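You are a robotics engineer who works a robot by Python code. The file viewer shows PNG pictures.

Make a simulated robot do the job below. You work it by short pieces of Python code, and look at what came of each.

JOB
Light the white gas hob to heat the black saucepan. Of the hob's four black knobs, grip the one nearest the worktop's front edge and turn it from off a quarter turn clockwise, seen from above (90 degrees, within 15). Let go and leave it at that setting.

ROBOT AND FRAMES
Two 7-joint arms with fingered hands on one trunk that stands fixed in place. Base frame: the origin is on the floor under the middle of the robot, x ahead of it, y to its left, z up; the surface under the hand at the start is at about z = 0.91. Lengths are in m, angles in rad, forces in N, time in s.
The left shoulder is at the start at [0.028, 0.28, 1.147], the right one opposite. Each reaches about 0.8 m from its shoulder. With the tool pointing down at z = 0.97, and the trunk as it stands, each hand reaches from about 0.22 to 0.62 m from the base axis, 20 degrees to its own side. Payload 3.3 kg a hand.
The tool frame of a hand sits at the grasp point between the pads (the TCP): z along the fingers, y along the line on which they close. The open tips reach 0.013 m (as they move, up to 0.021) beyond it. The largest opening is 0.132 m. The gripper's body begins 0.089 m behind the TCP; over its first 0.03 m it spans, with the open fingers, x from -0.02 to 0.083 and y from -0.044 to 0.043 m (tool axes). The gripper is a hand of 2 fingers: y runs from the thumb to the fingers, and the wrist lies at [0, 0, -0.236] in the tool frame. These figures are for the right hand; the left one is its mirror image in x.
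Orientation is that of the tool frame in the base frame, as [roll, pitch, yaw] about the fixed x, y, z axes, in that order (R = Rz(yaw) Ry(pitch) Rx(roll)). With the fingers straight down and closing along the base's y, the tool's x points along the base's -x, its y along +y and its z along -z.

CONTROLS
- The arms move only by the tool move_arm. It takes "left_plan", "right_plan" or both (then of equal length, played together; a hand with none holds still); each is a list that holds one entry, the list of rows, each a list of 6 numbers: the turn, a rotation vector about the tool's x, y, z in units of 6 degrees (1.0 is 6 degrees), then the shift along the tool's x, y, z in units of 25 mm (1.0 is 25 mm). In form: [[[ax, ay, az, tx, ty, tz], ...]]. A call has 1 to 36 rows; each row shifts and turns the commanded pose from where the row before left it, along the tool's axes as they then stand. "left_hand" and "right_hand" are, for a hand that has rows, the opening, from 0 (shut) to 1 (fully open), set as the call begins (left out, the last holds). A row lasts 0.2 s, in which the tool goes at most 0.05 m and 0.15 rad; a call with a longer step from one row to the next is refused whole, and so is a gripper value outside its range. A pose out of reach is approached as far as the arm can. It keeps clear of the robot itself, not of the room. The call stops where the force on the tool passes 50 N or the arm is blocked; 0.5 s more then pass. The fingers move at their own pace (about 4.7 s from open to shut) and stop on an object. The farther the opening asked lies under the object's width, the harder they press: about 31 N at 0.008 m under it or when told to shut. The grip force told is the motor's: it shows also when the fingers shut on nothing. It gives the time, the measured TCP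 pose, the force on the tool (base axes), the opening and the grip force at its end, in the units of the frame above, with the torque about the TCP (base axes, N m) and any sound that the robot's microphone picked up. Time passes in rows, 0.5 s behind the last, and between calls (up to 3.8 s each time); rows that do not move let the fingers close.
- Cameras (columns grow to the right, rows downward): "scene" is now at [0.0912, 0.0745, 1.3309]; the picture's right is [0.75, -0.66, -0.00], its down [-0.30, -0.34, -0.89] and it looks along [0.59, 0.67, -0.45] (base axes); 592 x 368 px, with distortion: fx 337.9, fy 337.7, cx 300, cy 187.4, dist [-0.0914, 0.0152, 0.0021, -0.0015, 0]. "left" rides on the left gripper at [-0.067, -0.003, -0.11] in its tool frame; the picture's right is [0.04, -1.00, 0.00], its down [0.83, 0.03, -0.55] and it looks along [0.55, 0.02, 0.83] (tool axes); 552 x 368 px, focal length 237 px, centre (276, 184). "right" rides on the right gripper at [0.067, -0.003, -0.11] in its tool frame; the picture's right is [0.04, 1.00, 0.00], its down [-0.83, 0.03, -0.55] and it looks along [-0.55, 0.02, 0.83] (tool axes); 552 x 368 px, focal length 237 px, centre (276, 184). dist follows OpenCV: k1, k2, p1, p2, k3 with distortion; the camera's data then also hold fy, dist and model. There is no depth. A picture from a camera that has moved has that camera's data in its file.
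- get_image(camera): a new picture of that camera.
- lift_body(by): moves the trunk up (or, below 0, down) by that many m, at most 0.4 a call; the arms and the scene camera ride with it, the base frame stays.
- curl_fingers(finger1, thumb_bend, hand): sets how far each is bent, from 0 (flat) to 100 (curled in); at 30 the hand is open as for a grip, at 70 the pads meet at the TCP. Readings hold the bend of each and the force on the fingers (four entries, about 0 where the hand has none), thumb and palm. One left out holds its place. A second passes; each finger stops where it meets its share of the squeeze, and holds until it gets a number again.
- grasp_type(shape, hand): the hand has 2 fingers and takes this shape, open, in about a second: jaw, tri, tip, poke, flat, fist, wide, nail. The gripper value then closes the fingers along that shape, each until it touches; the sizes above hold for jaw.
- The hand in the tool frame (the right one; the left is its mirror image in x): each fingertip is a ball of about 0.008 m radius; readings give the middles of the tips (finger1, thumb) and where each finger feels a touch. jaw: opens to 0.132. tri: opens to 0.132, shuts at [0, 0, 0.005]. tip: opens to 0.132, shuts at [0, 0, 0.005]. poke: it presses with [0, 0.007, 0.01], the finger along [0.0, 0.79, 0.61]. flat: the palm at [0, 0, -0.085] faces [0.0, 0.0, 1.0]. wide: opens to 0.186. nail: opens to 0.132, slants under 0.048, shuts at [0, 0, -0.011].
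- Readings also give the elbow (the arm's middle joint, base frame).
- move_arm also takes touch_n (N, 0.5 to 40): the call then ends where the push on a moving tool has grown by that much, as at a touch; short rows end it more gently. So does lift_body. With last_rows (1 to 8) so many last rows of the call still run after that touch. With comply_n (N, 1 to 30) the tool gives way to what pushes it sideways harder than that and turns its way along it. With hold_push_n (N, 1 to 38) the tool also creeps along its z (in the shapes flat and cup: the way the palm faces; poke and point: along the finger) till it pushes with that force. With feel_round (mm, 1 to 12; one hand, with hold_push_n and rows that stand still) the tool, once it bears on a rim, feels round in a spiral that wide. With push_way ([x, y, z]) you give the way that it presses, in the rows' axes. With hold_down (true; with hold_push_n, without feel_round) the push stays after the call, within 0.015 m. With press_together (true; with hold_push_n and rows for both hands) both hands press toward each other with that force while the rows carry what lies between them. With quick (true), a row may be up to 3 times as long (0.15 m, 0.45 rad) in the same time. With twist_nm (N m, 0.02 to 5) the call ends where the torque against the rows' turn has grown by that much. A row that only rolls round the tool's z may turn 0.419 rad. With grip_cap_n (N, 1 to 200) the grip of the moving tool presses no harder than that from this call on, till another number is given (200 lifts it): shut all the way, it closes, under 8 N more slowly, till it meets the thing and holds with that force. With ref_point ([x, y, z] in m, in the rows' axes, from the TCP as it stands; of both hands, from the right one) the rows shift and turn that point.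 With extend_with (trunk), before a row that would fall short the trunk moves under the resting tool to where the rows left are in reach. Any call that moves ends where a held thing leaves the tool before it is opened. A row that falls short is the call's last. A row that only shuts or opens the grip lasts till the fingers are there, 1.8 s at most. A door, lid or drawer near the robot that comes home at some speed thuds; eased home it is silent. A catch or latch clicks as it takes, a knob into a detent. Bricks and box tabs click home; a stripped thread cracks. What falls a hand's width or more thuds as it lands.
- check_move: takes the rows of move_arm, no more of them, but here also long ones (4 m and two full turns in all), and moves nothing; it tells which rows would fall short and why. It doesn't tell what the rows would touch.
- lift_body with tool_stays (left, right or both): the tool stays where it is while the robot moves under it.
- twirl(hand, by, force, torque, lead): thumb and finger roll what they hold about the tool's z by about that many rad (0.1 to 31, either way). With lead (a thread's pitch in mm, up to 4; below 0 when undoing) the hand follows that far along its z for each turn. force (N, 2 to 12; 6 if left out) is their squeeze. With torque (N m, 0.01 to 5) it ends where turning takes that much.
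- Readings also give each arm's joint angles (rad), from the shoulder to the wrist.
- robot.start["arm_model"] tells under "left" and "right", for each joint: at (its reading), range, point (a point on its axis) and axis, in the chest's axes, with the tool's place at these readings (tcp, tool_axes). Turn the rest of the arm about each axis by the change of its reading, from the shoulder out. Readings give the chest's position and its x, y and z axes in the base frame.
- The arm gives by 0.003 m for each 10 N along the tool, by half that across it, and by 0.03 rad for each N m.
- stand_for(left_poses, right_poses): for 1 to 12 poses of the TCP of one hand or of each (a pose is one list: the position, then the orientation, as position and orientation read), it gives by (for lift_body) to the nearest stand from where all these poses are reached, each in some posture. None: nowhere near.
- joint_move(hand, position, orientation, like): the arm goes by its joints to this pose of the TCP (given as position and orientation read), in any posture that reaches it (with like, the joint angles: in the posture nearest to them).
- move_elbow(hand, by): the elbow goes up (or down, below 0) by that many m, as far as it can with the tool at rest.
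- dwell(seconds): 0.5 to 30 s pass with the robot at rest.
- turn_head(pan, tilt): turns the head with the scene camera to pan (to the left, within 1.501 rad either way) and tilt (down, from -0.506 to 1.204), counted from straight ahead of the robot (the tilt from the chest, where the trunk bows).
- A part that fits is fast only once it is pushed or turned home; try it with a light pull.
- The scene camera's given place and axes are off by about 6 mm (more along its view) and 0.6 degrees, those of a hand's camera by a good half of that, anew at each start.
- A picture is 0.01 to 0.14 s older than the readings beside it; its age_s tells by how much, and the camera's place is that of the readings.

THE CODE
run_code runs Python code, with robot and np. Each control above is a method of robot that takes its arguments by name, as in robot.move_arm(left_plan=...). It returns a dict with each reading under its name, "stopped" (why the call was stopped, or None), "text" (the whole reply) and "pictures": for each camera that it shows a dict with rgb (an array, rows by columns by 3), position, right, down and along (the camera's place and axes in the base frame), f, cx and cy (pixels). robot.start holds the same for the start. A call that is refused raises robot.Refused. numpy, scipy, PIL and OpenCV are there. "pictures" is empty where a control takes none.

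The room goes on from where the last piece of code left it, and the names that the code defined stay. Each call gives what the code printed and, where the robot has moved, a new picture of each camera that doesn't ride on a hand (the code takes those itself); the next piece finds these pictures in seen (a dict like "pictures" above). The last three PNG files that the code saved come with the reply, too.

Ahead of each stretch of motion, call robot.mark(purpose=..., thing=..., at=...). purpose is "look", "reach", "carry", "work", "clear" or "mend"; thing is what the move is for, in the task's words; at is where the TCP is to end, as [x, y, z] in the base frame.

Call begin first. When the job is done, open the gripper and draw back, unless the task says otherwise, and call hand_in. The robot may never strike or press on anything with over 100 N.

Request:
begin()

```text
The code runs in /workdir/runs/start0.
time: 0.0
left_position: [0.3647, 0.3797, 1.1488]
left_orientation: [-3.14, 0.0, 3.142]
left_ft_force: [0.9, -0.3, -0.6]
left_wrist_torque: [0.01, -0.04, 0.0]
left_opening: 0.1314
left_grasp_force: 0.0
left_shape: jaw
left_bend: [30.0, 30.0]
left_finger forces: [0.1, 0.0, 0.1, 0.0, 0.0, 0.0]
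left_fingertips: [[0.0002, 0.0739, 0.0051], [0.0003, -0.0749, 0.0052]]
left_joint angles: [2.724, -0.129, 2.199, 1.435, 1.463, 1.127, -0.99]
left_elbow: [0.1703, 0.264, 1.4017]
right_position: [0.2809, 0.0451, 1.2024]
right_orientation: [-3.139, -0.003, -3.141]
right_ft_force: [0.0, -0.1, -0.3]
right_wrist_torque: [0.01, 0.01, -0.04]
right_opening: 0.1316
right_grasp_force: 0.0
right_shape: jaw
right_bend: [30.0, 30.0]
right_finger forces: [0.0, 0.0, 0.1, 0.1, 0.0, 0.1]
right_fingertips: [[0.0003, 0.0738, 0.0048], [-0.0006, -0.0749, 0.0047]]
right_joint angles: [2.754, -0.316, -2.325, 0.967, 0.906, 1.71, -2.955]
right_elbow: [0.156, -0.1694, 1.3855]
trunk travel left (down, up): [-0.429, 0.332]
chest position: [0.0128, 0.0015, 1.1471]
chest axes: [[0.9991, -0.0001, -0.0435], [0.0, 1.0, -0.0015], [0.0435, 0.0015, 0.9991]]
head pan, tilt: [0.845, 0.464]
at 0 s; pictures: scene
```

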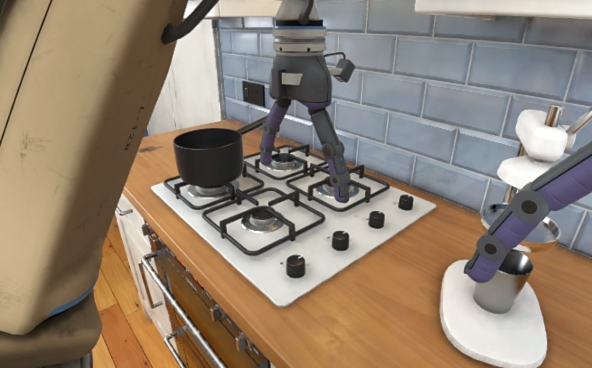

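```python
from PIL import Image
import cv2
print(robot.start.keys())
pics={}
for c in ['scene','left','right']:
    r=robot.get_image(camera=c)
    p=r['pictures'][c]; pics[c]=p
    print(c,{k:v for k,v in p.items() if k!='rgb'})
    Image.fromarray(p['rgb']).resize((p['rgb'].shape[1]*2,p['rgb'].shape[0]*2),Image.LANCZOS).save(c+'.png')
print(robot.start['arm_model'])
```

```text
dict_keys(['stopped', 'text', 'time', 'left_position', 'left_orientation', 'left_ft_force', 'left_wrist_torque', 'left_opening', 'left_grasp_force', 'left_shape', 'left_bend', 'left_finger forces', 'left_fingertips', 'left_joint angles', 'left_elbow', 'right_position', 'right_orientation', 'right_ft_force', 'right_wrist_torque', 'right_opening', 'right_grasp_force', 'right_shape', 'right_bend', 'right_finger forces', 'right_fingertips', 'right_joint angles', 'right_elbow', 'trunk travel left (down, up)', 'chest position', 'chest axes', 'head pan, tilt', 'pictures', 'arm_model'])
scene {'position': array([0.0912, 0.0745, 1.3309]), 'right': array([ 0.7473, -0.6645, -0.0013]), 'down': array([-0.3   , -0.3356, -0.8929]), 'along': array([ 0.5929,  0.6677, -0.4502]), 'f': 337.9, 'cx': 300.0, 'cy': 187.4, 'fy': 337.7, 'dist': array([-0.0914,  0.0152,  0.0021, -0.0015,  0.    ]), 'model': 'radial', 'age_s': 0.11}
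left {'position': array([0.4314, 0.3771, 1.2599]), 'right': array([-3.980e-02, -9.992e-01,  7.000e-04]), 'down': array([-0.8327,  0.0335,  0.5528]), 'along': array([-0.5523,  0.0215, -0.8333]), 'f': 237.3, 'cx': 276.0, 'cy': 184.0, 'age_s': 0.112}
right {'position': array([0.2129, 0.0416, 1.3132]), 'right': array([-0.0435,  0.9991, -0.0017]), 'down': array([0.8328, 0.0372, 0.5524]), 'along': array([ 0.5519,  0.0226, -0.8336]), 'f': 237.3, 'cx': 276.0, 'cy': 184.0, 'age_s': 0.107}
{'left': {'at': [2.72428, -0.1295, 2.19929, 1.43518, 1.46259, 1.12696, -0.98943], 'range': [[-1.15192, 2.96706], [-0.40143, 2.56563], [-2.56563, 2.56563], [0.03491, 2.51327], [-1.46608, 1.46608], [-2.00713, 2.00713], [-3.00197, 3.00197]], 'point': [[0.0164, 0.2124, 0.0012], [0.0164, 0.2785, 0.0013], [0.0513, 0.2671, 0.0805], [0.1491, 0.2632, 0.2616], [0.2826, 0.4104, 0.2844], [0.3373, 0.3754, 0.2565], [0.3399, 0.3755, 0.2015]], 'axis': [[0.0001, -1.0, -0.0015], [-0.9154, -0.0007, 0.4025], [-0.3991, 0.1305, -0.9076], [-0.7099, 0.5824, 0.3959], [-0.317, 0.2378, -0.9181], [0.5485, 0.8357, 0.027], [-0.046, -0.0021, 0.9989]], 'slides': [False, False, False, False, False, False, False], 'tcp': [0.3482, 0.3759, 0.0204], 'tool_axes': [[-0.9989, 0.0, -0.046], [-0.0001, 1.0, 0.0021], [0.046, 0.0021, -0.9989]]}, 'right': {'at': [2.75483, -0.31608, -2.32565, 0.96761, 0.9053, 1.71025, -2.95554], 'range': [[-1.15192, 2.96706], [-0.40143, 2.56563], [-2.56563, 2.56563], [0.03491, 2.51327], [-1.46608, 1.46608], [-2.00713, 2.00713], [-3.00197, 3.00197]], 'point': [[0.0164, -0.2159, 0.0005], [0.0164, -0.2819, 0.0004], [0.0475, -0.2549, 0.0775], [0.1356, -0.1722, 0.244], [0.2648, -0.0283, 0.2952], [0.2514, 0.0406, 0.3046], [0.2539, 0.0406, 0.2497]], 'axis': [[0.0001, -1.0, -0.0015], [0.9273, 0.0006, -0.3744], [0.3558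, 0.3095, 0.8818], [-0.7552, 0.6511, 0.0762], [-0.0193, -0.1383, 0.9902], [-0.9817, -0.185, -0.045], [0.0454, 0.0017, -0.999]], 'slides': [False, False, False, False, False, False, False], 'tcp': [0.2622, 0.041, 0.0685], 'tool_axes': [[-0.999, 0.0, -0.0454], [-0.0001, 1.0, 0.0017], [0.0454, 0.0017, -0.999]]}}
at 0 s; pictures: scene.png, left.png, right.png
```

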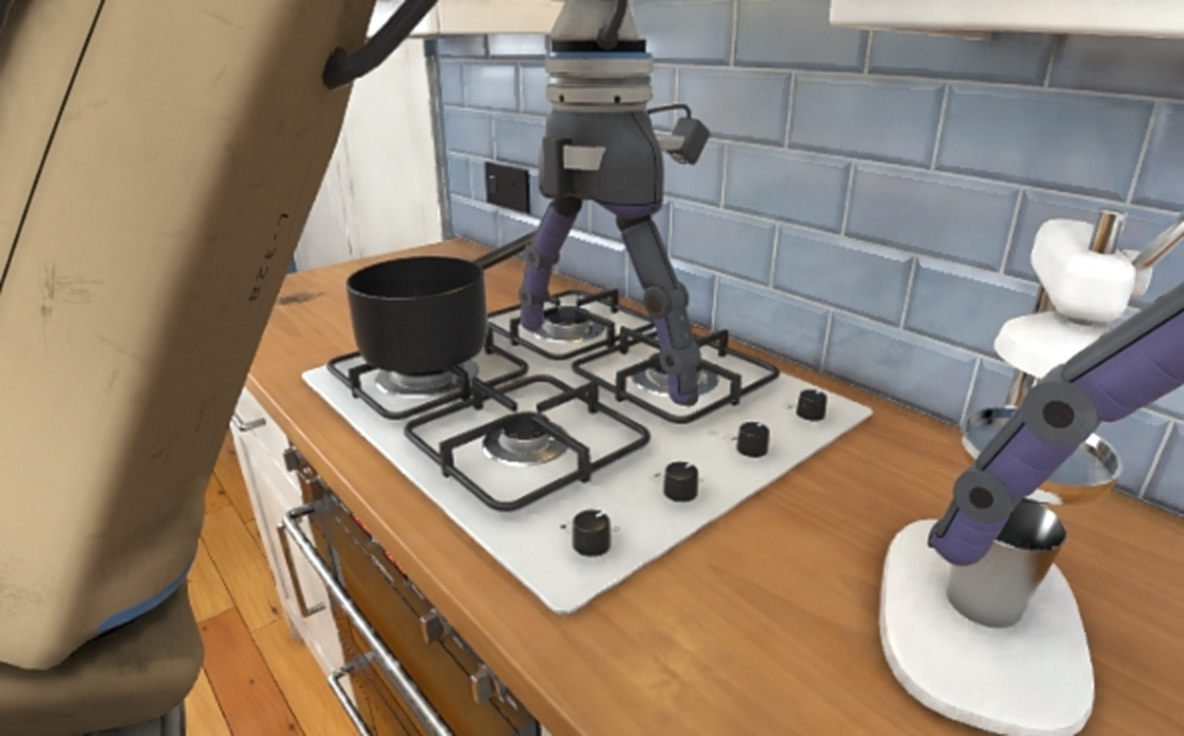

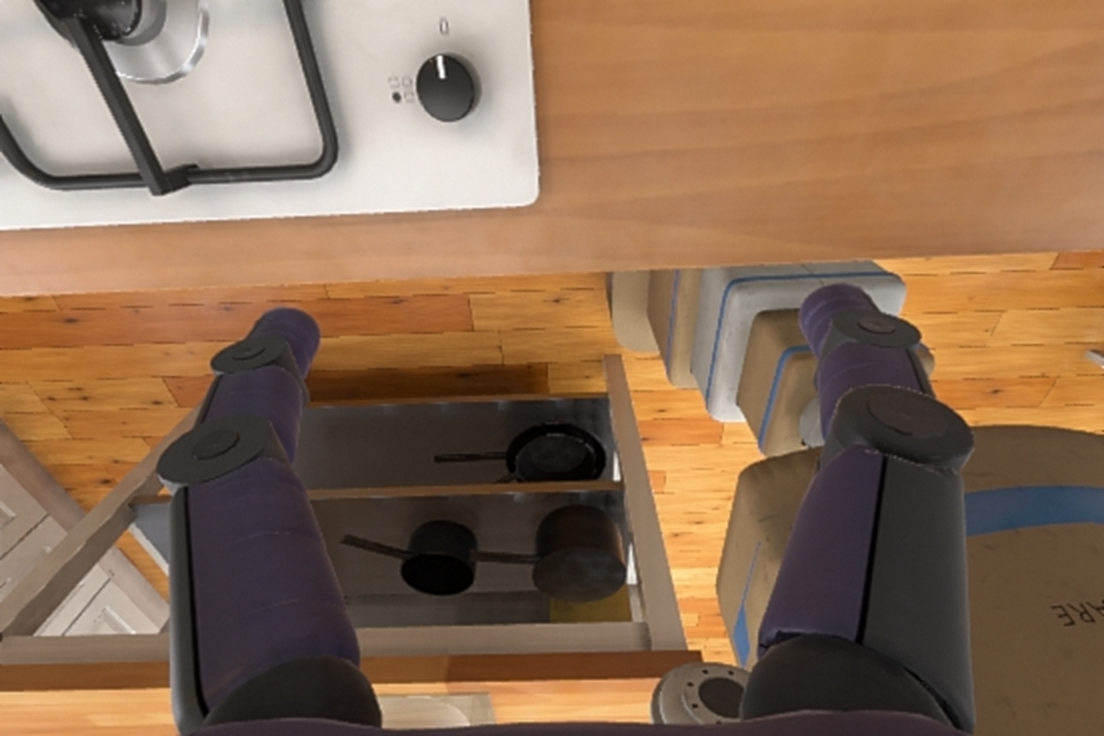

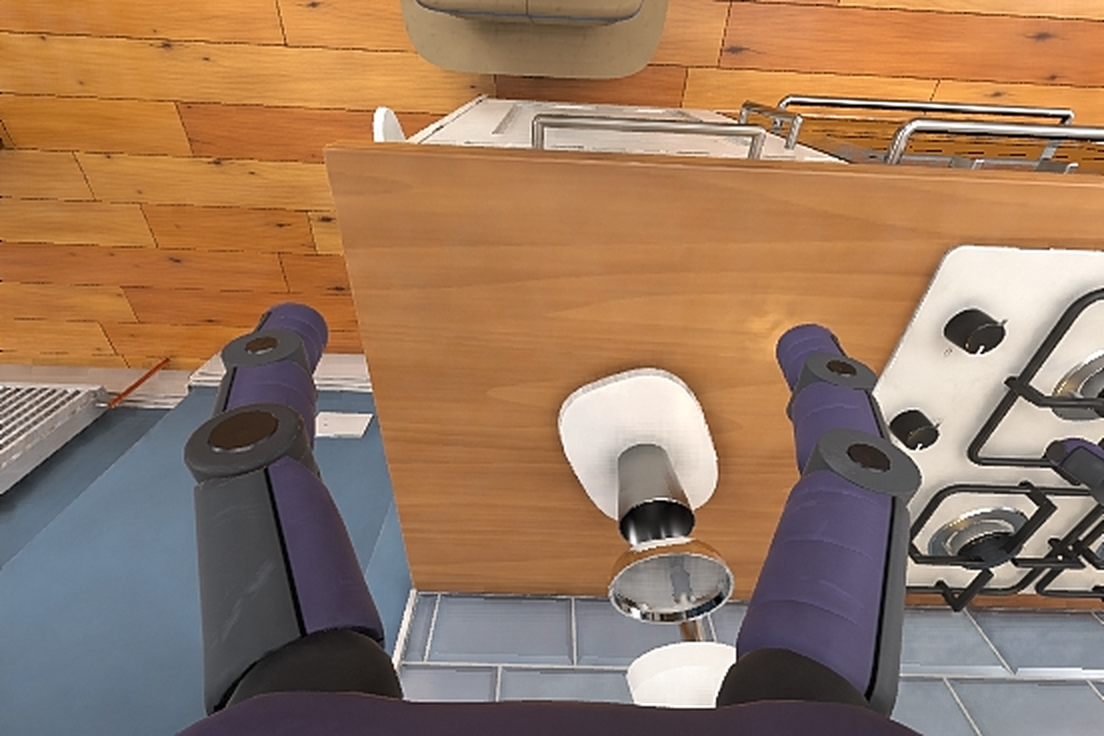

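```python
def crop(p,u,v,r,name,s=10):
    im=Image.fromarray(p['rgb']).crop((u-r,v-r,u+r,v+r)).resize((2*r*s,2*r*s),Image.BICUBIC); im.save(name)
crop(pics['scene'],296,266,30,'a.png',12)
crop(pics['left'],220,40,40,'b.png',10)
crop(pics['right'],487,166,30,'c.png',12)
```

```text
at 0 s; pictures: a.png, b.png, c.png
```

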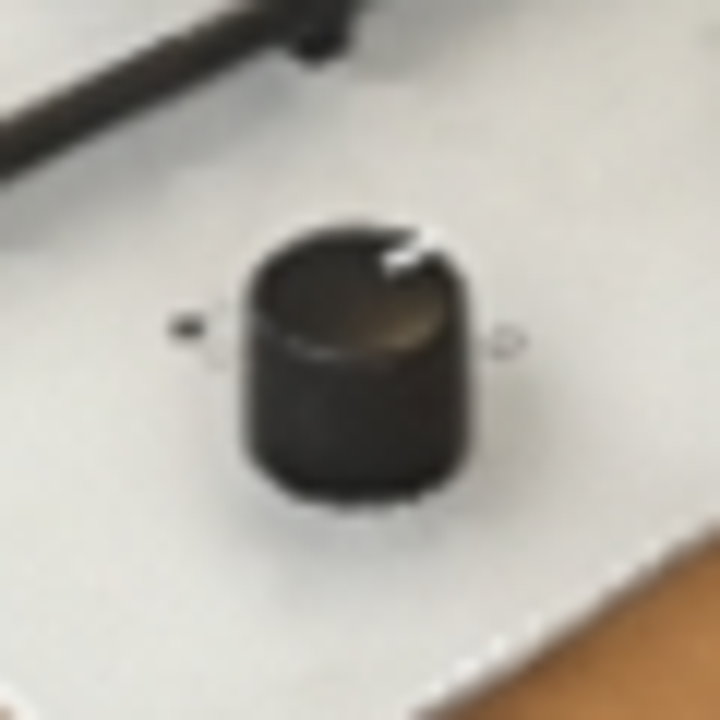

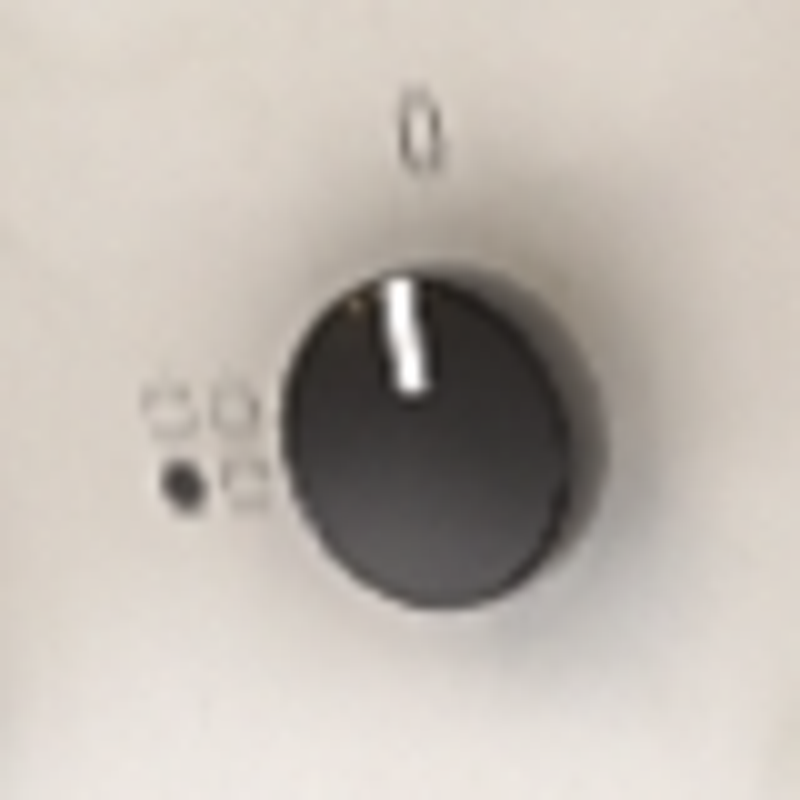

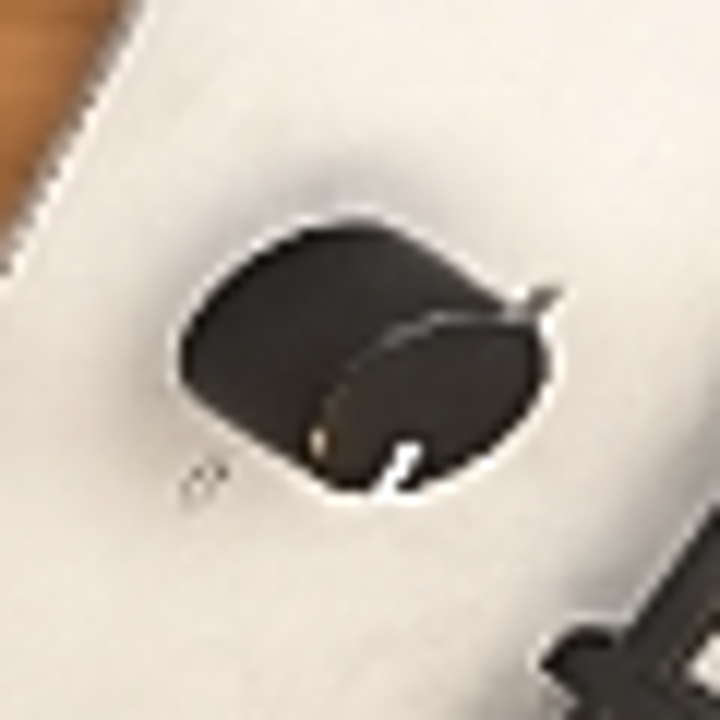

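```python
def ray(p,u,v):
    # u,v in continuous coordinates (pixel edges)
    if 'dist' in p:
        K=np.array([[p['f'],0,p['cx']],[0,p['fy'],p['cy']],[0,0,1]])
        x,y=cv2.undistortPoints(np.array([[[u,v]]],float),K,np.array(p['dist']))[0,0]
    else:
        x,y=(u-p['cx'])/p['f'],(v-p['cy'])/p['f']
    d=x*p['right']+y*p['down']+p['along']; return np.array(p['position']),d/np.linalg.norm(d)
def tri(rays):
    A=np.zeros((3,3));b=np.zeros(3)
    for o,d in rays:
        M=np.eye(3)-np.outer(d,d);A+=M;b+=M@o
    X=np.linalg.solve(A,b)
    return X,[np.linalg.norm(np.cross(X-o,d)).round(4) for o,d in rays]
def onz(p,u,v,z):
    o,d=ray(p,u,v);return o+d*(z-o[2])/d[2]
def proj(p,X):
    d=np.array(X)-p['position'];c=np.array([d@p['right'],d@p['down'],d@p['along']])
    K=np.array([[p['f'],0,p['cx']],[0,p.get('fy',p['f']),p['cy']],[0,0,1]])
    return cv2.projectPoints(c[None],np.zeros(3),np.zeros(3),K,np.array(p.get('dist',np.zeros(5))))[0][0,0]
S=lambda x,y:(266+x/12,236+y/12)
L=lambda x,y:(180+x/10,0+y/10)
Rr=lambda x,y:(457+x/12,136+y/12)
for off in (0,-.5):
  for name,s,l,r in [('top',(357,292),(425,440),(433,403)),('zero',(505,342),(421,133),(205,483)),('dot',(186,328),(183,485),(540,298)),('markin',(388,264),(412,392),(410,447))]:
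    rs=[ray(pics['scene'],*(np.array(S(*s))+off)),ray(pics['left'],*(np.array(L(*l))+off)),ray(pics['right'],*(np.array(Rr(*r))+off))]
    print(name,tri(rs),tri(rs[1:]))
```

```text
top (array([0.4132864 , 0.44422935, 0.935538  ]), [np.float64(0.0034), np.float64(0.005), np.float64(0.0025)]) (array([0.41422462, 0.44182494, 0.9389321 ]), [np.float64(0.0033), np.float64(0.0033)])
zero (array([0.44415758, 0.44427576, 0.90876851]), [np.float64(0.0032), np.float64(0.0045), np.float64(0.0021)]) (array([0.44477714, 0.44202875, 0.91216162]), [np.float64(0.0028), np.float64(0.0028)])
dot (array([0.4086964 , 0.48164067, 0.90734656]), [np.float64(0.003), np.float64(0.0045), np.float64(0.0021)]) (array([0.4095355 , 0.4791635 , 0.91022975]), [np.float64(0.003), np.float64(0.003)])
markin (array([0.419217  , 0.44383286, 0.93768851]), [np.float64(0.0034), np.float64(0.0038), np.float64(0.0016)]) (array([0.4200937 , 0.44151966, 0.94068385]), [np.float64(0.0021), np.float64(0.0021)])
top (array([0.41353745, 0.44518407, 0.934592  ]), [np.float64(0.0038), np.float64(0.0054), np.float64(0.0018)]) (array([0.41457116, 0.44284301, 0.93655231]), [np.float64(0.0034), np.float64(0.0034)])
zero (array([0.44448004, 0.44524425, 0.90772127]), [np.float64(0.0036), np.float64(0.0048), np.float64(0.0013)]) (array([0.44531579, 0.44309826, 0.90945611]), [np.float64(0.0029), np.float64(0.0029)])
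dot (array([0.40896258, 0.48277314, 0.90623971]), [np.float64(0.0036), np.float64(0.0049), np.float64(0.0014)]) (array([0.40990086, 0.48051466, 0.90750039]), [np.float64(0.0031), np.float64(0.0031)])
markin (array([0.41947338, 0.44477411, 0.93676133]), [np.float64(0.0038), np.float64(0.0042), np.float64(0.0006)]) (array([0.42046757, 0.44253221, 0.93830697]), [np.float64(0.0022), np.float64(0.0022)])
at 0 s; pictures: none, as the robot has not moved
```

```python
from scipy.spatial.transform import Rotation as Rot
ps,pl=pics['scene'],pics['left']
for u,v in [(591,521),(681,470),(753,431),(812,397)]: print('knob',onz(ps,u/2,v/2,0.936).round(3))
print('grate',onz(pl,333/2,140/2,0.92).round(3),onz(pl,310/2,60/2,0.92).round(3))
print('diam',onz(pl,*L(284,420),.938),onz(pl,*L(572,460),.938),onz(pl,*L(405,273),.938),onz(pl,*L(445,608),.938))
print('mark',onz(pl,*L(412,392),.938),onz(pl,*L(399,280),.938))
st=robot.start
def pose(r): return np.array(r['left_position']),Rot.from_euler('xyz',r['left_orientation'])
P0,R0=pose(st)
for t in st['left_fingertips']: print('tip',proj(pl,P0+R0.apply(t))*2)
Rdown=Rot.from_matrix(np.diag([-1.,1,-1]))
def Ryaw(deg): return Rot.from_euler('z',deg,degrees=True)*Rdown
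def rows_from(P,R,poses):
    out=[]
    for p,r in poses:
        out.append(list((R.inv()*r).as_rotvec()/np.radians(6))+list(R.inv().apply(np.array(p)-P)/0.025)); P,R=np.array(p),r
    return [[float(x) for x in row] for row in out]
def line(P,R,P1,R1,n,ease=True):
    rv=(R.inv()*R1).as_rotvec();out=[]
    for i in range(1,n+1):
        s=i/n
        if ease: s=.5*s+.5*(3*s*s-2*s**3)
        out.append((P+(np.array(P1)-P)*s,R*Rot.from_rotvec(rv*s)))
    return out
K=np.array([0.413,0.444,0.939])
for y0 in (0,20,45):
    A=K+[0,0,.055]
    ps_=line(P0,R0,A,Ryaw(y0),10)+line(A,Ryaw(y0),K,Ryaw(y0),4)+line(K,Ryaw(y0),K,Ryaw(y0-90),14)
    print(y0,robot.check_move(left_plan=[rows_from(P0,R0,ps_)])['text'])
```

```text
knob [0.409 0.445 0.936]
knob [0.53  0.445 0.936]
knob [0.646 0.442 0.936]
knob [0.766 0.441 0.936]
grate [0.39  0.521 0.92 ] [0.434 0.522 0.92 ]
diam [0.41960121 0.45619916 0.938     ] [0.41424651 0.42319977 0.938     ] [0.43324739 0.4396998  0.938     ] [0.3994108  0.44058038 0.938     ]
mark [0.42177774 0.44083363 0.938     ] [0.43261633 0.44049106 0.938     ]
tip [293.41262309 346.97193513]
tip [820.56359459 328.94873125]
0 every row is in reach
left fingertips at the last pose, as now bent (base frame): [[0.485, 0.443, 0.936], [0.336, 0.443, 0.936]]
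20 every row is in reach
left fingertips at the last pose, as now bent (base frame): [[0.481, 0.468, 0.936], [0.341, 0.417, 0.936]]
45 every row is in reach
left fingertips at the last pose, as now bent (base frame): [[0.464, 0.495, 0.936], [0.358, 0.39, 0.936]]
at 0 s; pictures: scene
```

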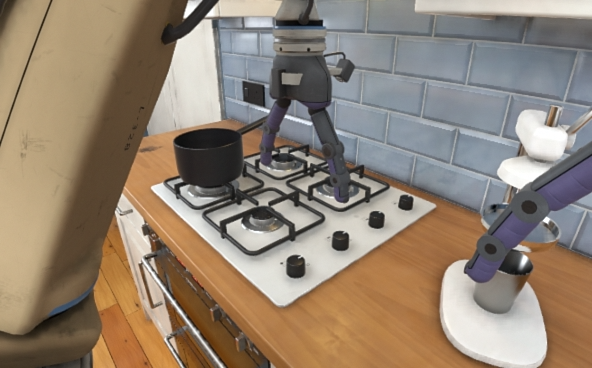

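```python
K=np.array([0.412,0.443,0.939])
A=K+[0,0,.045]
robot.mark(purpose='reach',thing='front knob of the gas hob',at=K.tolist())
r=robot.move_arm(left_plan=[rows_from(P0,R0,line(P0,R0,A,Ryaw(0),10))],left_hand=0.47)
print(r['text'])
p1=robot.get_image(camera='left')['pictures']['left']
Image.fromarray(p1['rgb']).resize((1104,736),Image.LANCZOS).save('left.png')
P1,R1=pose(r)
for t in r['left_fingertips']: print('tip',proj(p1,P1+R1.apply(t))*2)
print(proj(p1,K)*2)
```

```text
time: 2.6
left_position: [0.4132, 0.4436, 0.9847]
left_orientation: [-3.138, -0.002, 3.142]
left_ft_force: [-0.1, -0.3, -0.2]
left_wrist_torque: [-0.02, 0.01, 0.0]
left_opening: 0.0617
left_grasp_force: 0.0
left_shape: jaw
left_bend: [51.0, 51.0]
left_finger forces: [0.0, 0.1, 0.0, 0.0, 0.0, 0.0]
left_fingertips: [[0.0, 0.0392, 0.0054], [0.0, -0.0405, 0.005]]
left_joint angles: [2.307, -0.08, 2.103, 1.541, 1.127, 0.705, -1.431]
left_elbow: [0.2618, 0.2834, 1.3242]
right_position: [0.2809, 0.045, 1.2025]
right_orientation: [-3.139, -0.003, -3.141]
right_ft_force: [0.1, -0.2, 0.3]
right_wrist_torque: [-0.01, 0.01, 0.06]
right_opening: 0.1316
right_grasp_force: 0.0
right_shape: jaw
right_bend: [30.0, 30.0]
right_finger forces: [0.0, 0.0, 0.0, 0.0, 0.0, 0.0]
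right_fingertips: [[0.0003, 0.0738, 0.0048], [-0.0006, -0.0749, 0.0047]]
right_joint angles: [2.756, -0.314, -2.325, 0.97, 0.906, 1.71, -2.955]
right_elbow: [0.158, -0.17, 1.3884]
left joints allow a turn about the tool's z of: [1.571, -4.712]
trunk travel left (down, up): [-0.429, 0.332]
chest position: [0.0133, 0.0017, 1.1472]
chest axes: [[0.999, -0.0001, -0.0439], [0.0, 1.0, -0.0017], [0.0439, 0.0017, 0.999]]
head pan, tilt: [0.845, 0.464]
tip [415.35541087 339.18548804]
tip [698.92049538 330.18147069]
[554.97958295 280.72076158]
at 3 s; pictures: scene, left.png
```

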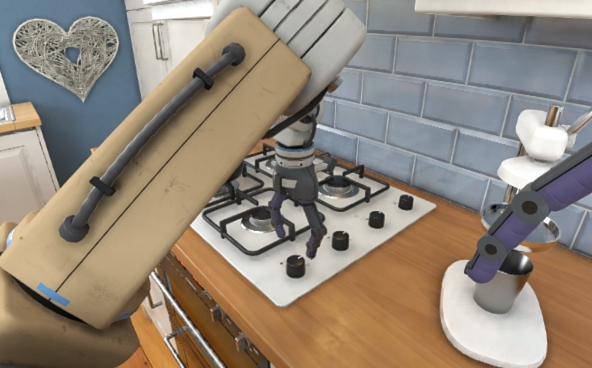

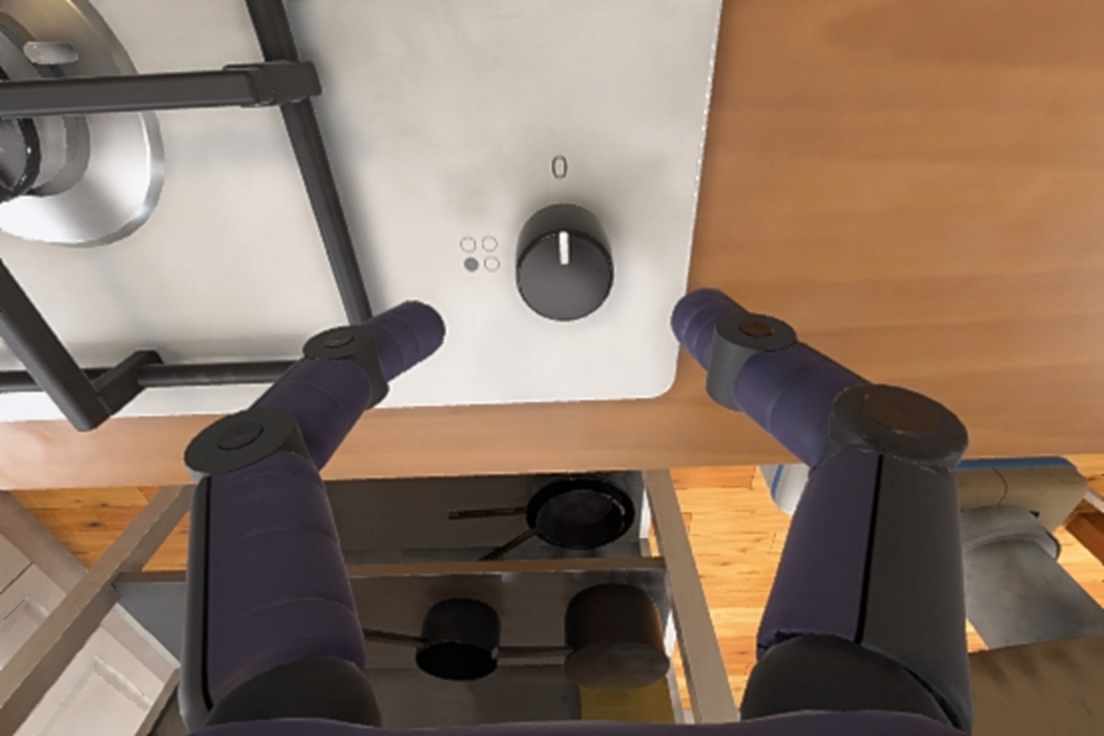

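```python
Image.fromarray(p1['rgb']).crop((180,70,380,190)).resize((1200,720),Image.BICUBIC).save('a.png')
s1=seen['scene']
Image.fromarray(s1['rgb']).crop((255,200,345,290)).resize((900,900),Image.BICUBIC).save('b.png')
for t in r['left_fingertips']: print('tip scene',(proj(s1,P1+R1.apply(t))-[255,200])*10,'left',(proj(p1,P1+R1.apply(t))-[180,70])*6)
print((proj(s1,K)-[255,200])*10,(proj(p1,K)-[180,70])*6)
```

```text
tip scene [284.76431454 311.20441943] left [166.06623262 597.55646411]
tip scene [583.77784509 506.71996637] left [1016.76148613  570.54441206]
[423.43756864 589.4690338 ] [584.93874884 422.16228473]
at 3 s; pictures: a.png, b.png
```

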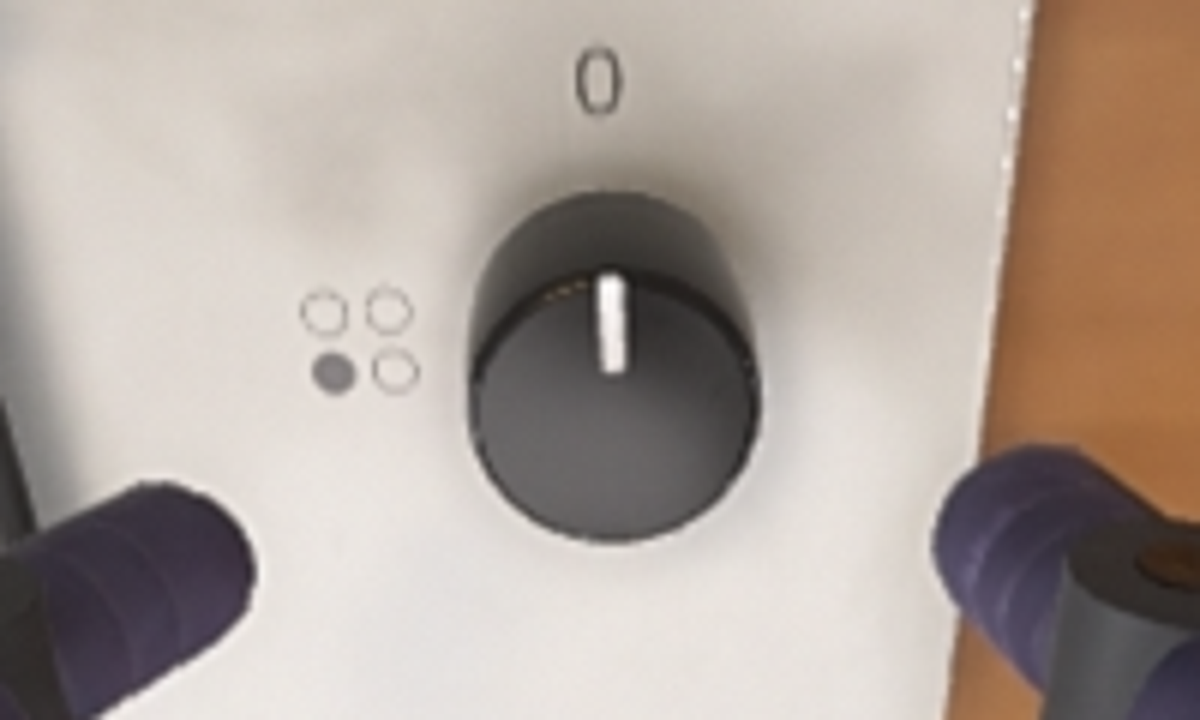

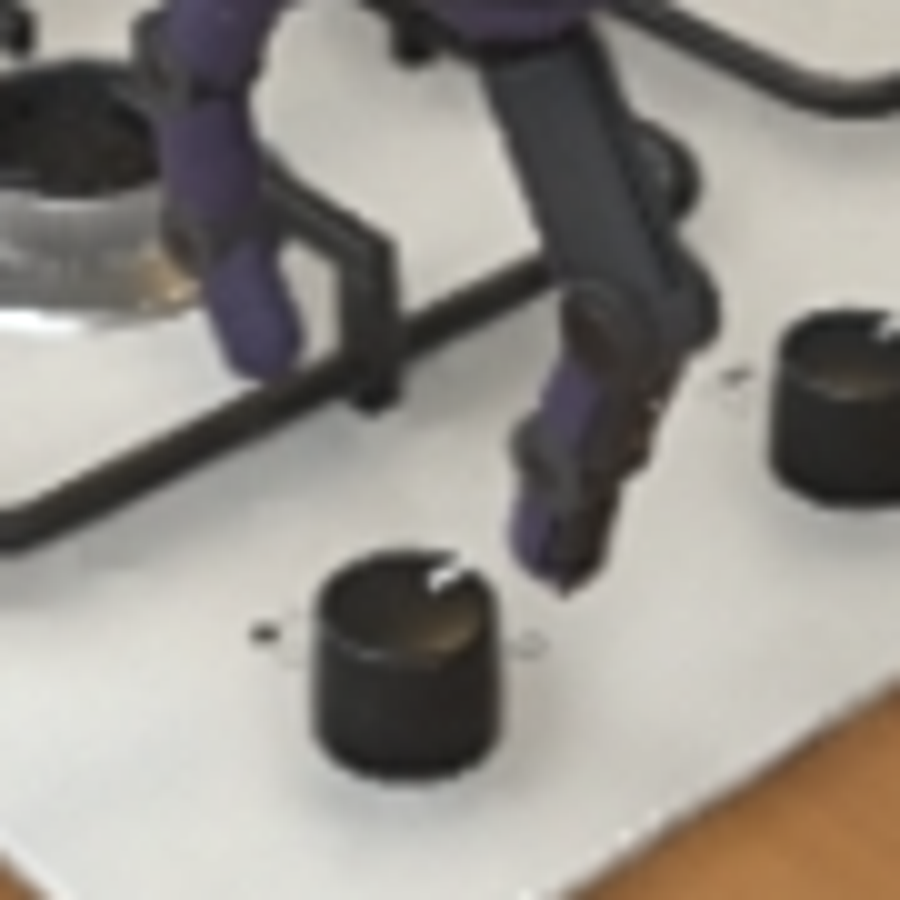

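```python
from scipy.optimize import least_squares
L1=lambda x,y:(180+x/6,70+y/6)
S1=lambda x,y:(255+x/10,200+y/10)
obs=[]
for i,(s,l,rr,l1) in enumerate([((357,292),(425,440),(433,403),(615,408)),((505,342),(421,133),(205,483),(599,80)),((186,328),(183,485),(540,298),(334,373)),((388,264),(412,392),(410,447),(615,374))]):
    obs+= [(0,pics['scene'],i,S(*s),.6),(1,pics['left'],i,L(*l),.7),(2,pics['right'],i,Rr(*rr),.7),(1,p1,i,L1(*l1),.8)]
T1=[P1+R1.apply(t) for t in r['left_fingertips']];T0=[P0+R0.apply(t) for t in st['left_fingertips']]
obs+=[(1,p1,T1[0],L1(167,572),1.5),(1,p1,T1[1],L1(1025,540),1.5),(0,s1,T1[0],S1(262,340),.8),(0,s1,T1[1],S1(558,542),.8),(1,pics['left'],T0[0],(287/2,339/2),2),(1,pics['left'],T0[1],(834/2,316/2),2),(0,pics['scene'],T0[0],(532/2,319/2),1.2),(0,pics['scene'],T0[1],(683/2,392/2),1.2)]
def adj(p,c):
    M=np.stack([p['right'],p['down'],p['along']],1);M2=M@Rot.from_rotvec(c[3:]).as_matrix()
    q=dict(p);q['position']=p['position']+M@c[:3];q['right'],q['down'],q['along']=M2.T;return q
def res(x):
    C=x[:18].reshape(3,6);X=x[18:].reshape(-1,3);o=[]
    for c,p,i,uv,sg in obs:
        o+=list((proj(adj(p,C[c]),X[i] if isinstance(i,int) else i)-uv)/sg)
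    for c,k in enumerate([1,.55,.55]): o+=list(C[c,:3]/(.005*k))+list(C[c,3:]/(.009*k))
    return np.array(o)
sol=least_squares(res,np.r_[np.zeros(18),np.tile(K,4)],x_scale=.01)
C=sol.x[:18].reshape(3,6);X=sol.x[18:].reshape(-1,3)
print(C.round(4),X.round(4),sol.fun.round(1),np.sqrt(np.diag(np.linalg.inv(sol.jac.T@sol.jac)))[18:21],sep='\n')
q=adj(p1,C[1]);print([onz(q,*L1(*uv),X[0,2]).round(4) for uv in [(469,408),(763,400),(612,266),(616,544)]])
```

```text
[[ 0.0013  0.0005  0.0045  0.0074  0.0038 -0.0052]
 [-0.0002  0.0018  0.0032 -0.0048 -0.0025 -0.0015]
 [ 0.0004  0.001  -0.     -0.0017  0.0006  0.0015]]
[[0.4122 0.4404 0.9438]
 [0.4419 0.4407 0.9177]
 [0.4073 0.4765 0.9171]
 [0.4174 0.4401 0.9462]]
[ 0.5 -0.2 -0.4  0.5 -0.8  0.3 -0.1  0.2 -0.4  0.1 -0.2  0.   0.2 -0.1
  0.3 -0.2  0.   0.1 -0.1  0.4 -0.1  0.4  0.  -0.1  0.   0.1  0.1 -0.1
  0.8 -0.5  0.2 -0.3 -0.6 -0.4  1.   0.1 -0.1 -0.5  0.4 -0.9  0.6 -0.4
 -1.1  0.8 -0.3  1.1 -0.1  0.4  0.3  0.1  0.9  0.8  0.4 -0.6 -0.1  0.7
  1.2 -1.  -0.5 -0.3  0.1  0.4 -0.  -0.3  0.1  0.3]
[0.00071033 0.00063011 0.00126418]
[array([0.4129, 0.4567, 0.9438]), array([0.4125, 0.4237, 0.9438]), array([0.4283, 0.4402, 0.9438]), array([0.3949, 0.4406, 0.9438])]
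at 3 s; pictures: none, as the robot has not moved
```

```python
K=np.array([0.412,0.4404,0.937])
robot.mark(purpose='reach',thing='front knob of the gas hob',at=K.tolist())
r2=robot.move_arm(left_plan=[rows_from(P1,R1,line(P1,R1,K,Ryaw(35),7))])
def show(r): print('\n'.join(l for l in r['text'].split('\n') if not l.startswith(('right','chest','trunk','head'))), r['stopped'])
show(r2)
p2=robot.get_image(camera='left')['pictures']['left']
Image.fromarray(p2['rgb']).crop((180,90,380,210)).resize((1200,720),Image.BICUBIC).save('a.png')
P2,R2=pose(r2)
print((proj(adj(p2,C[1]),X[0])-[180,90])*6)
```

```text
time: 4.5
left_position: [0.4099, 0.4386, 0.9365]
left_orientation: [3.139, 0.004, -2.533]
left_ft_force: [-1.0, -0.3, -0.1]
left_wrist_torque: [0.02, 0.0, -0.04]
left_opening: 0.0617
left_grasp_force: 0.1
left_shape: jaw
left_bend: [51.0, 51.0]
left_finger forces: [0.0, 0.1, 0.0, 0.1, 0.1, 0.0]
left_fingertips: [[0.0, 0.0392, 0.0054], [0.0, -0.0405, 0.005]]
left_joint angles: [2.251, -0.089, 2.19, 1.634, 0.97, 0.599, -0.92]
left_elbow: [0.2717, 0.2777, 1.3105]
left joints allow a turn about the tool's z of: [2.269, -4.014] None
[582.82721195 512.49573928]
at 4 s; pictures: scene, a.png
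```

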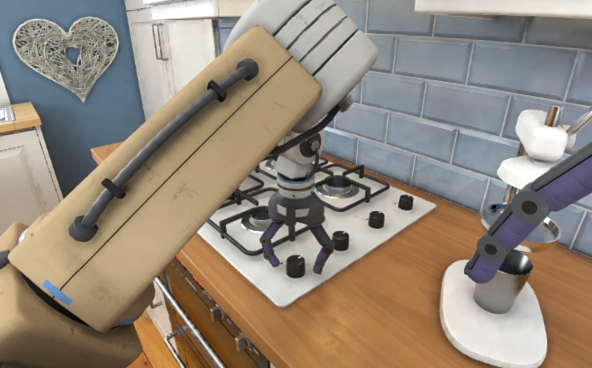

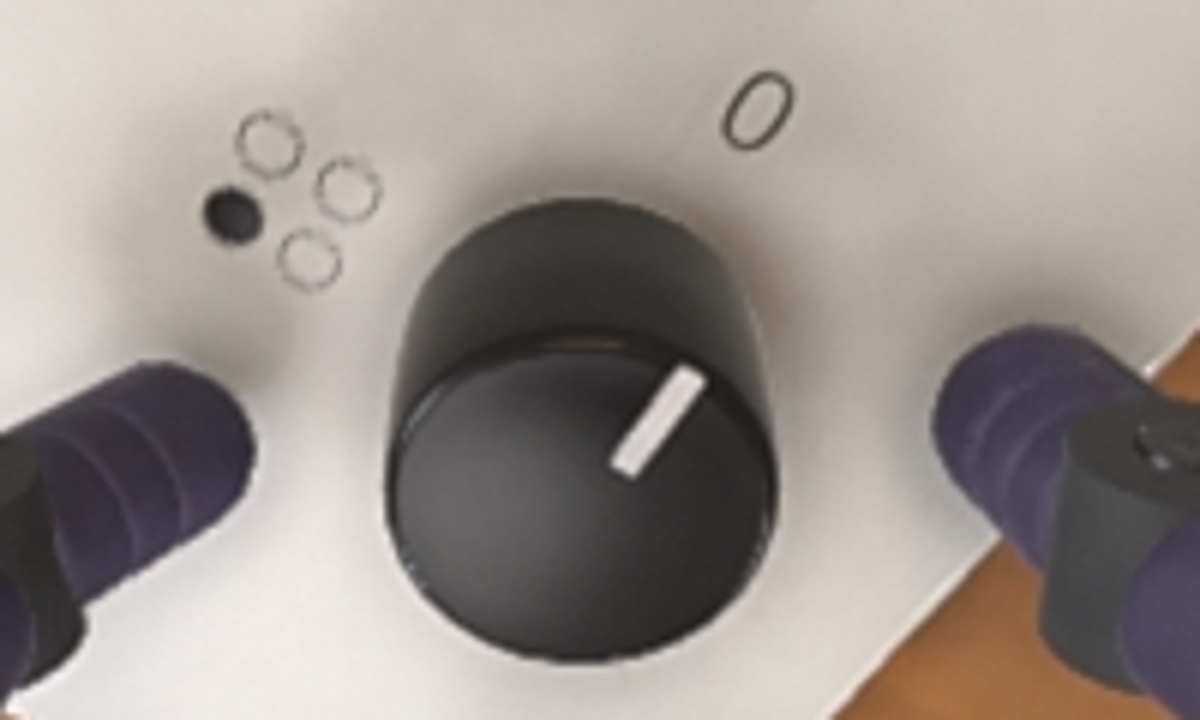

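```python
robot.mark(purpose='reach',thing='front knob of the gas hob',at=K.tolist())
rows=rows_from(P2,R2,[(K,R2)])+[[0]*6]*7
r3=robot.move_arm(left_plan=[rows],left_hand=0.0,grip_cap_n=25)
show(r3)
p3=robot.get_image(camera='left')['pictures']['left']
Image.fromarray(p3['rgb']).crop((180,90,380,210)).resize((1200,720),Image.BICUBIC).save('a.png')
P3,R3=pose(r3)
```

```text
time: 6.5
left_position: [0.4121, 0.4412, 0.9361]
left_orientation: [3.139, 0.003, -2.528]
left_ft_force: [1.1, -1.5, -0.3]
left_mean force: [0.27, -0.58, 0.05]
left_wrist_torque: [-0.02, 0.0, -0.02]
left_opening: 0.0285
left_grasp_force: 24.6
left_shape: jaw
left_bend: [62.0, 61.0]
left_finger forces: [21.9, 0.0, 0.1, 0.1, 23.7, 0.0]
left_fingertips: [[0.0, 0.0219, 0.0046], [-0.0003, -0.0223, 0.0044]]
left_touch: [[-0.0003, 0.0172, 0.0052], [0.0003, -0.0179, 0.0047]]
left_joint angles: [2.25, -0.079, 2.192, 1.621, 0.972, 0.604, -0.915]
left_elbow: [0.2738, 0.2787, 1.3094]
left joints allow a turn about the tool's z of: [2.269, -4.014] None
at 6 s; pictures: scene, a.png
```

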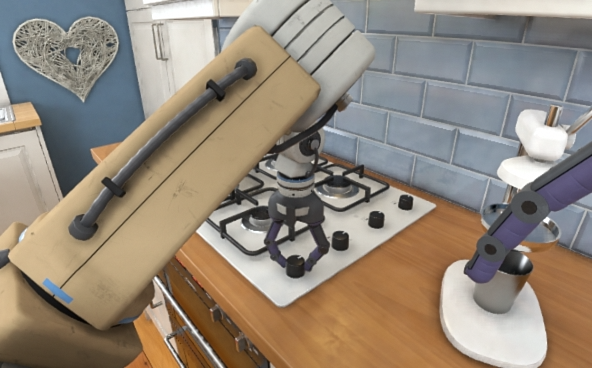

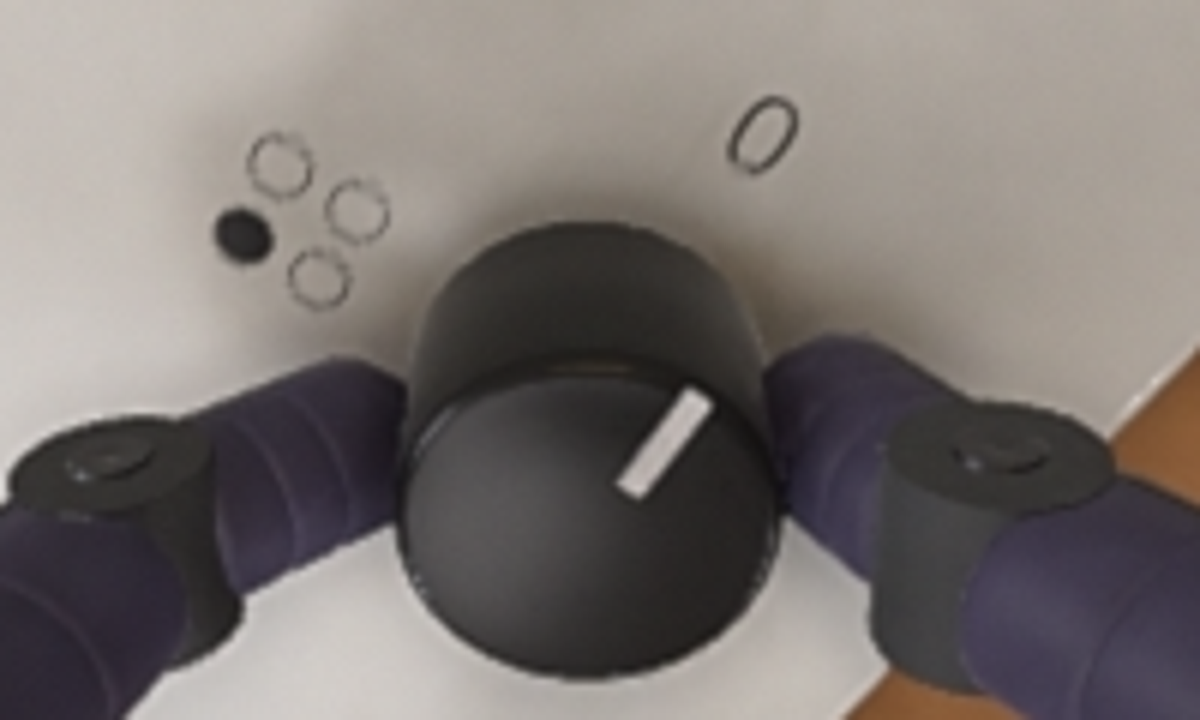

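```python
robot.mark(purpose='work',thing='front knob of the gas hob',at=K.tolist())
steps=[.4,.8]+[1.05]*12+[.8,.4]
print(sum(steps)*6)
r4=robot.move_arm(left_plan=[[[0,0,s,0,0,0] for s in steps]],twist_nm=0.5)
show(r4)
p4=robot.get_image(camera='left')['pictures']['left']
Image.fromarray(p4['rgb']).crop((180,90,380,210)).resize((1200,720),Image.BICUBIC).save('a.png')
P4,R4=pose(r4)
```

```text
90.0
time: 9.9
left_position: [0.4128, 0.4378, 0.9361]
left_orientation: [-3.138, 0.005, 2.182]
left_ft_force: [-2.0, -8.3, 0.9]
left_wrist_torque: [-0.03, -0.01, 0.0]
left_opening: 0.0284
left_grasp_force: 24.8
left_shape: jaw
left_bend: [63.0, 61.0]
left_finger forces: [21.5, 0.0, 0.0, 0.1, 27.3, 0.0]
left_fingertips: [[-0.0005, 0.0214, 0.0055], [0.0001, -0.0223, 0.005]]
left_touch: [[-0.0001, 0.0167, 0.0046], [0.0005, -0.0176, 0.0055]]
left_joint angles: [2.107, -0.131, 1.958, 1.552, 1.269, 0.492, -2.361]
left_elbow: [0.2908, 0.2674, 1.2783]
left joints allow a turn about the tool's z of: [0.698, -5.585]
heard: click None
at 10 s; pictures: scene, a.png
```

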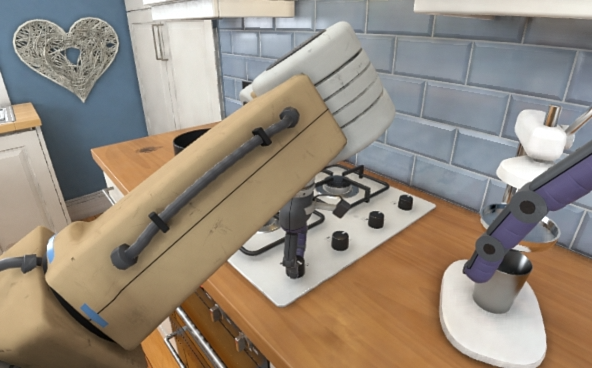

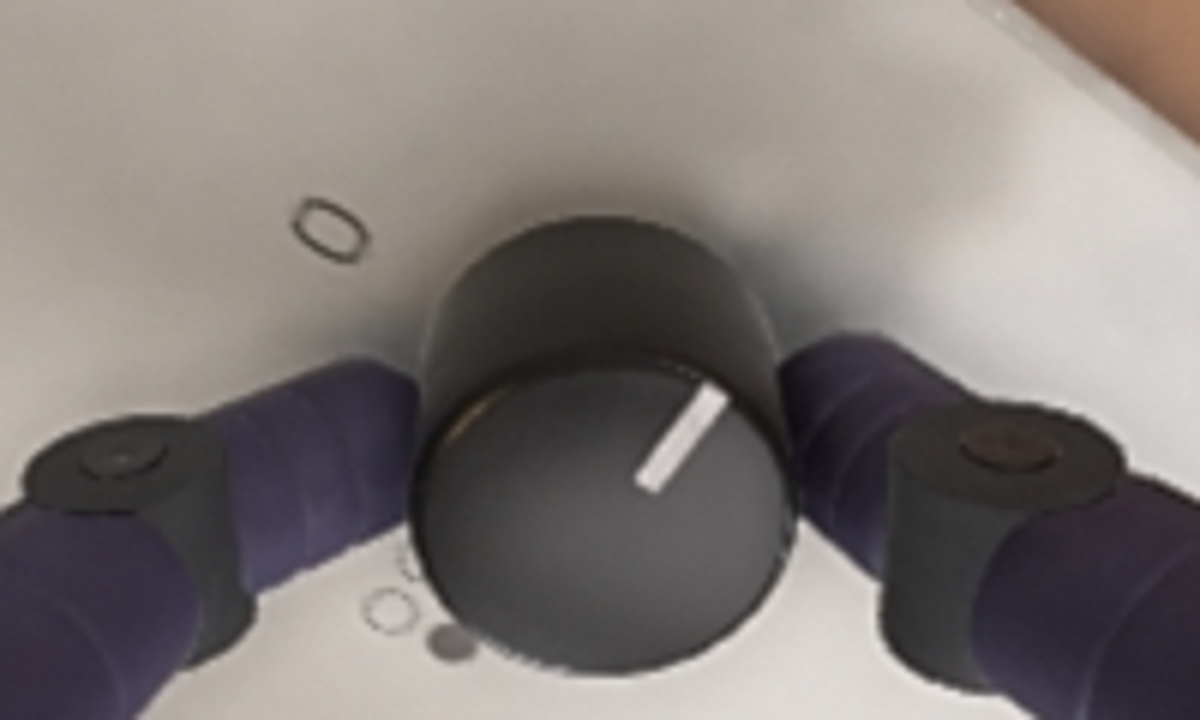

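```python
q=adj(p4,C[1]);L2=lambda x,y:(180+x/6,90+y/6)
d=onz(q,*L2(718,389),.945)-onz(q,*L2(645,487),.945);print('mark deg',np.degrees(np.arctan2(d[1],d[0])))
E=np.array([0.37,0.39,1.13])
robot.mark(purpose='clear',thing='front knob of the gas hob',at=E.tolist())
poses=[(P4,R4)]*5
for i in range(1,11):
    s=i/10; s=.5*s+.5*(3*s*s-2*s**3); h=max(0,(s-.2)/.8)**1.5
    poses.append((np.r_[P4[:2]+(E-P4)[:2]*h,P4[2]+(E-P4)[2]*s],R4))
r5=robot.move_arm(left_plan=[rows_from(P4,R4,poses)],left_hand=0.5)
show(r5)
p5=robot.get_image(camera='left')['pictures']['left']
Image.fromarray(p5['rgb']).resize((1104,736),Image.LANCZOS).save('left.png')
s5=robot.get_image(camera='scene')['pictures']['scene']
Image.fromarray(s5['rgb']).crop((140,110,450,320)).resize((1240,840),Image.LANCZOS).save('b.png')
pr=robot.get_image(camera='right')['pictures']['right']
crop(pr,487,166,30,'c.png',12)
```

```text
mark deg -89.05932469989874
time: 15.7
left_position: [0.3675, 0.3905, 1.1301]
left_orientation: [3.138, -0.006, 2.18]
left_ft_force: [0.0, 0.4, -0.7]
left_wrist_torque: [0.0, -0.01, -0.01]
left_opening: 0.0658
left_grasp_force: 0.1
left_shape: jaw
left_bend: [50.0, 50.0]
left_finger forces: [0.1, 0.1, 0.0, 0.0, 0.0, 0.1]
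left_fingertips: [[0.0001, 0.0412, 0.0041], [-0.0003, -0.0416, 0.0051]]
left_joint angles: [2.719, -0.147, 2.206, 1.527, 1.279, 1.101, -2.142]
left_elbow: [0.17, 0.2613, 1.4]
left joints allow a turn about the tool's z of: [0.873, -5.411] None
at 16 s; pictures: scene, left.png, b.png, c.png
```

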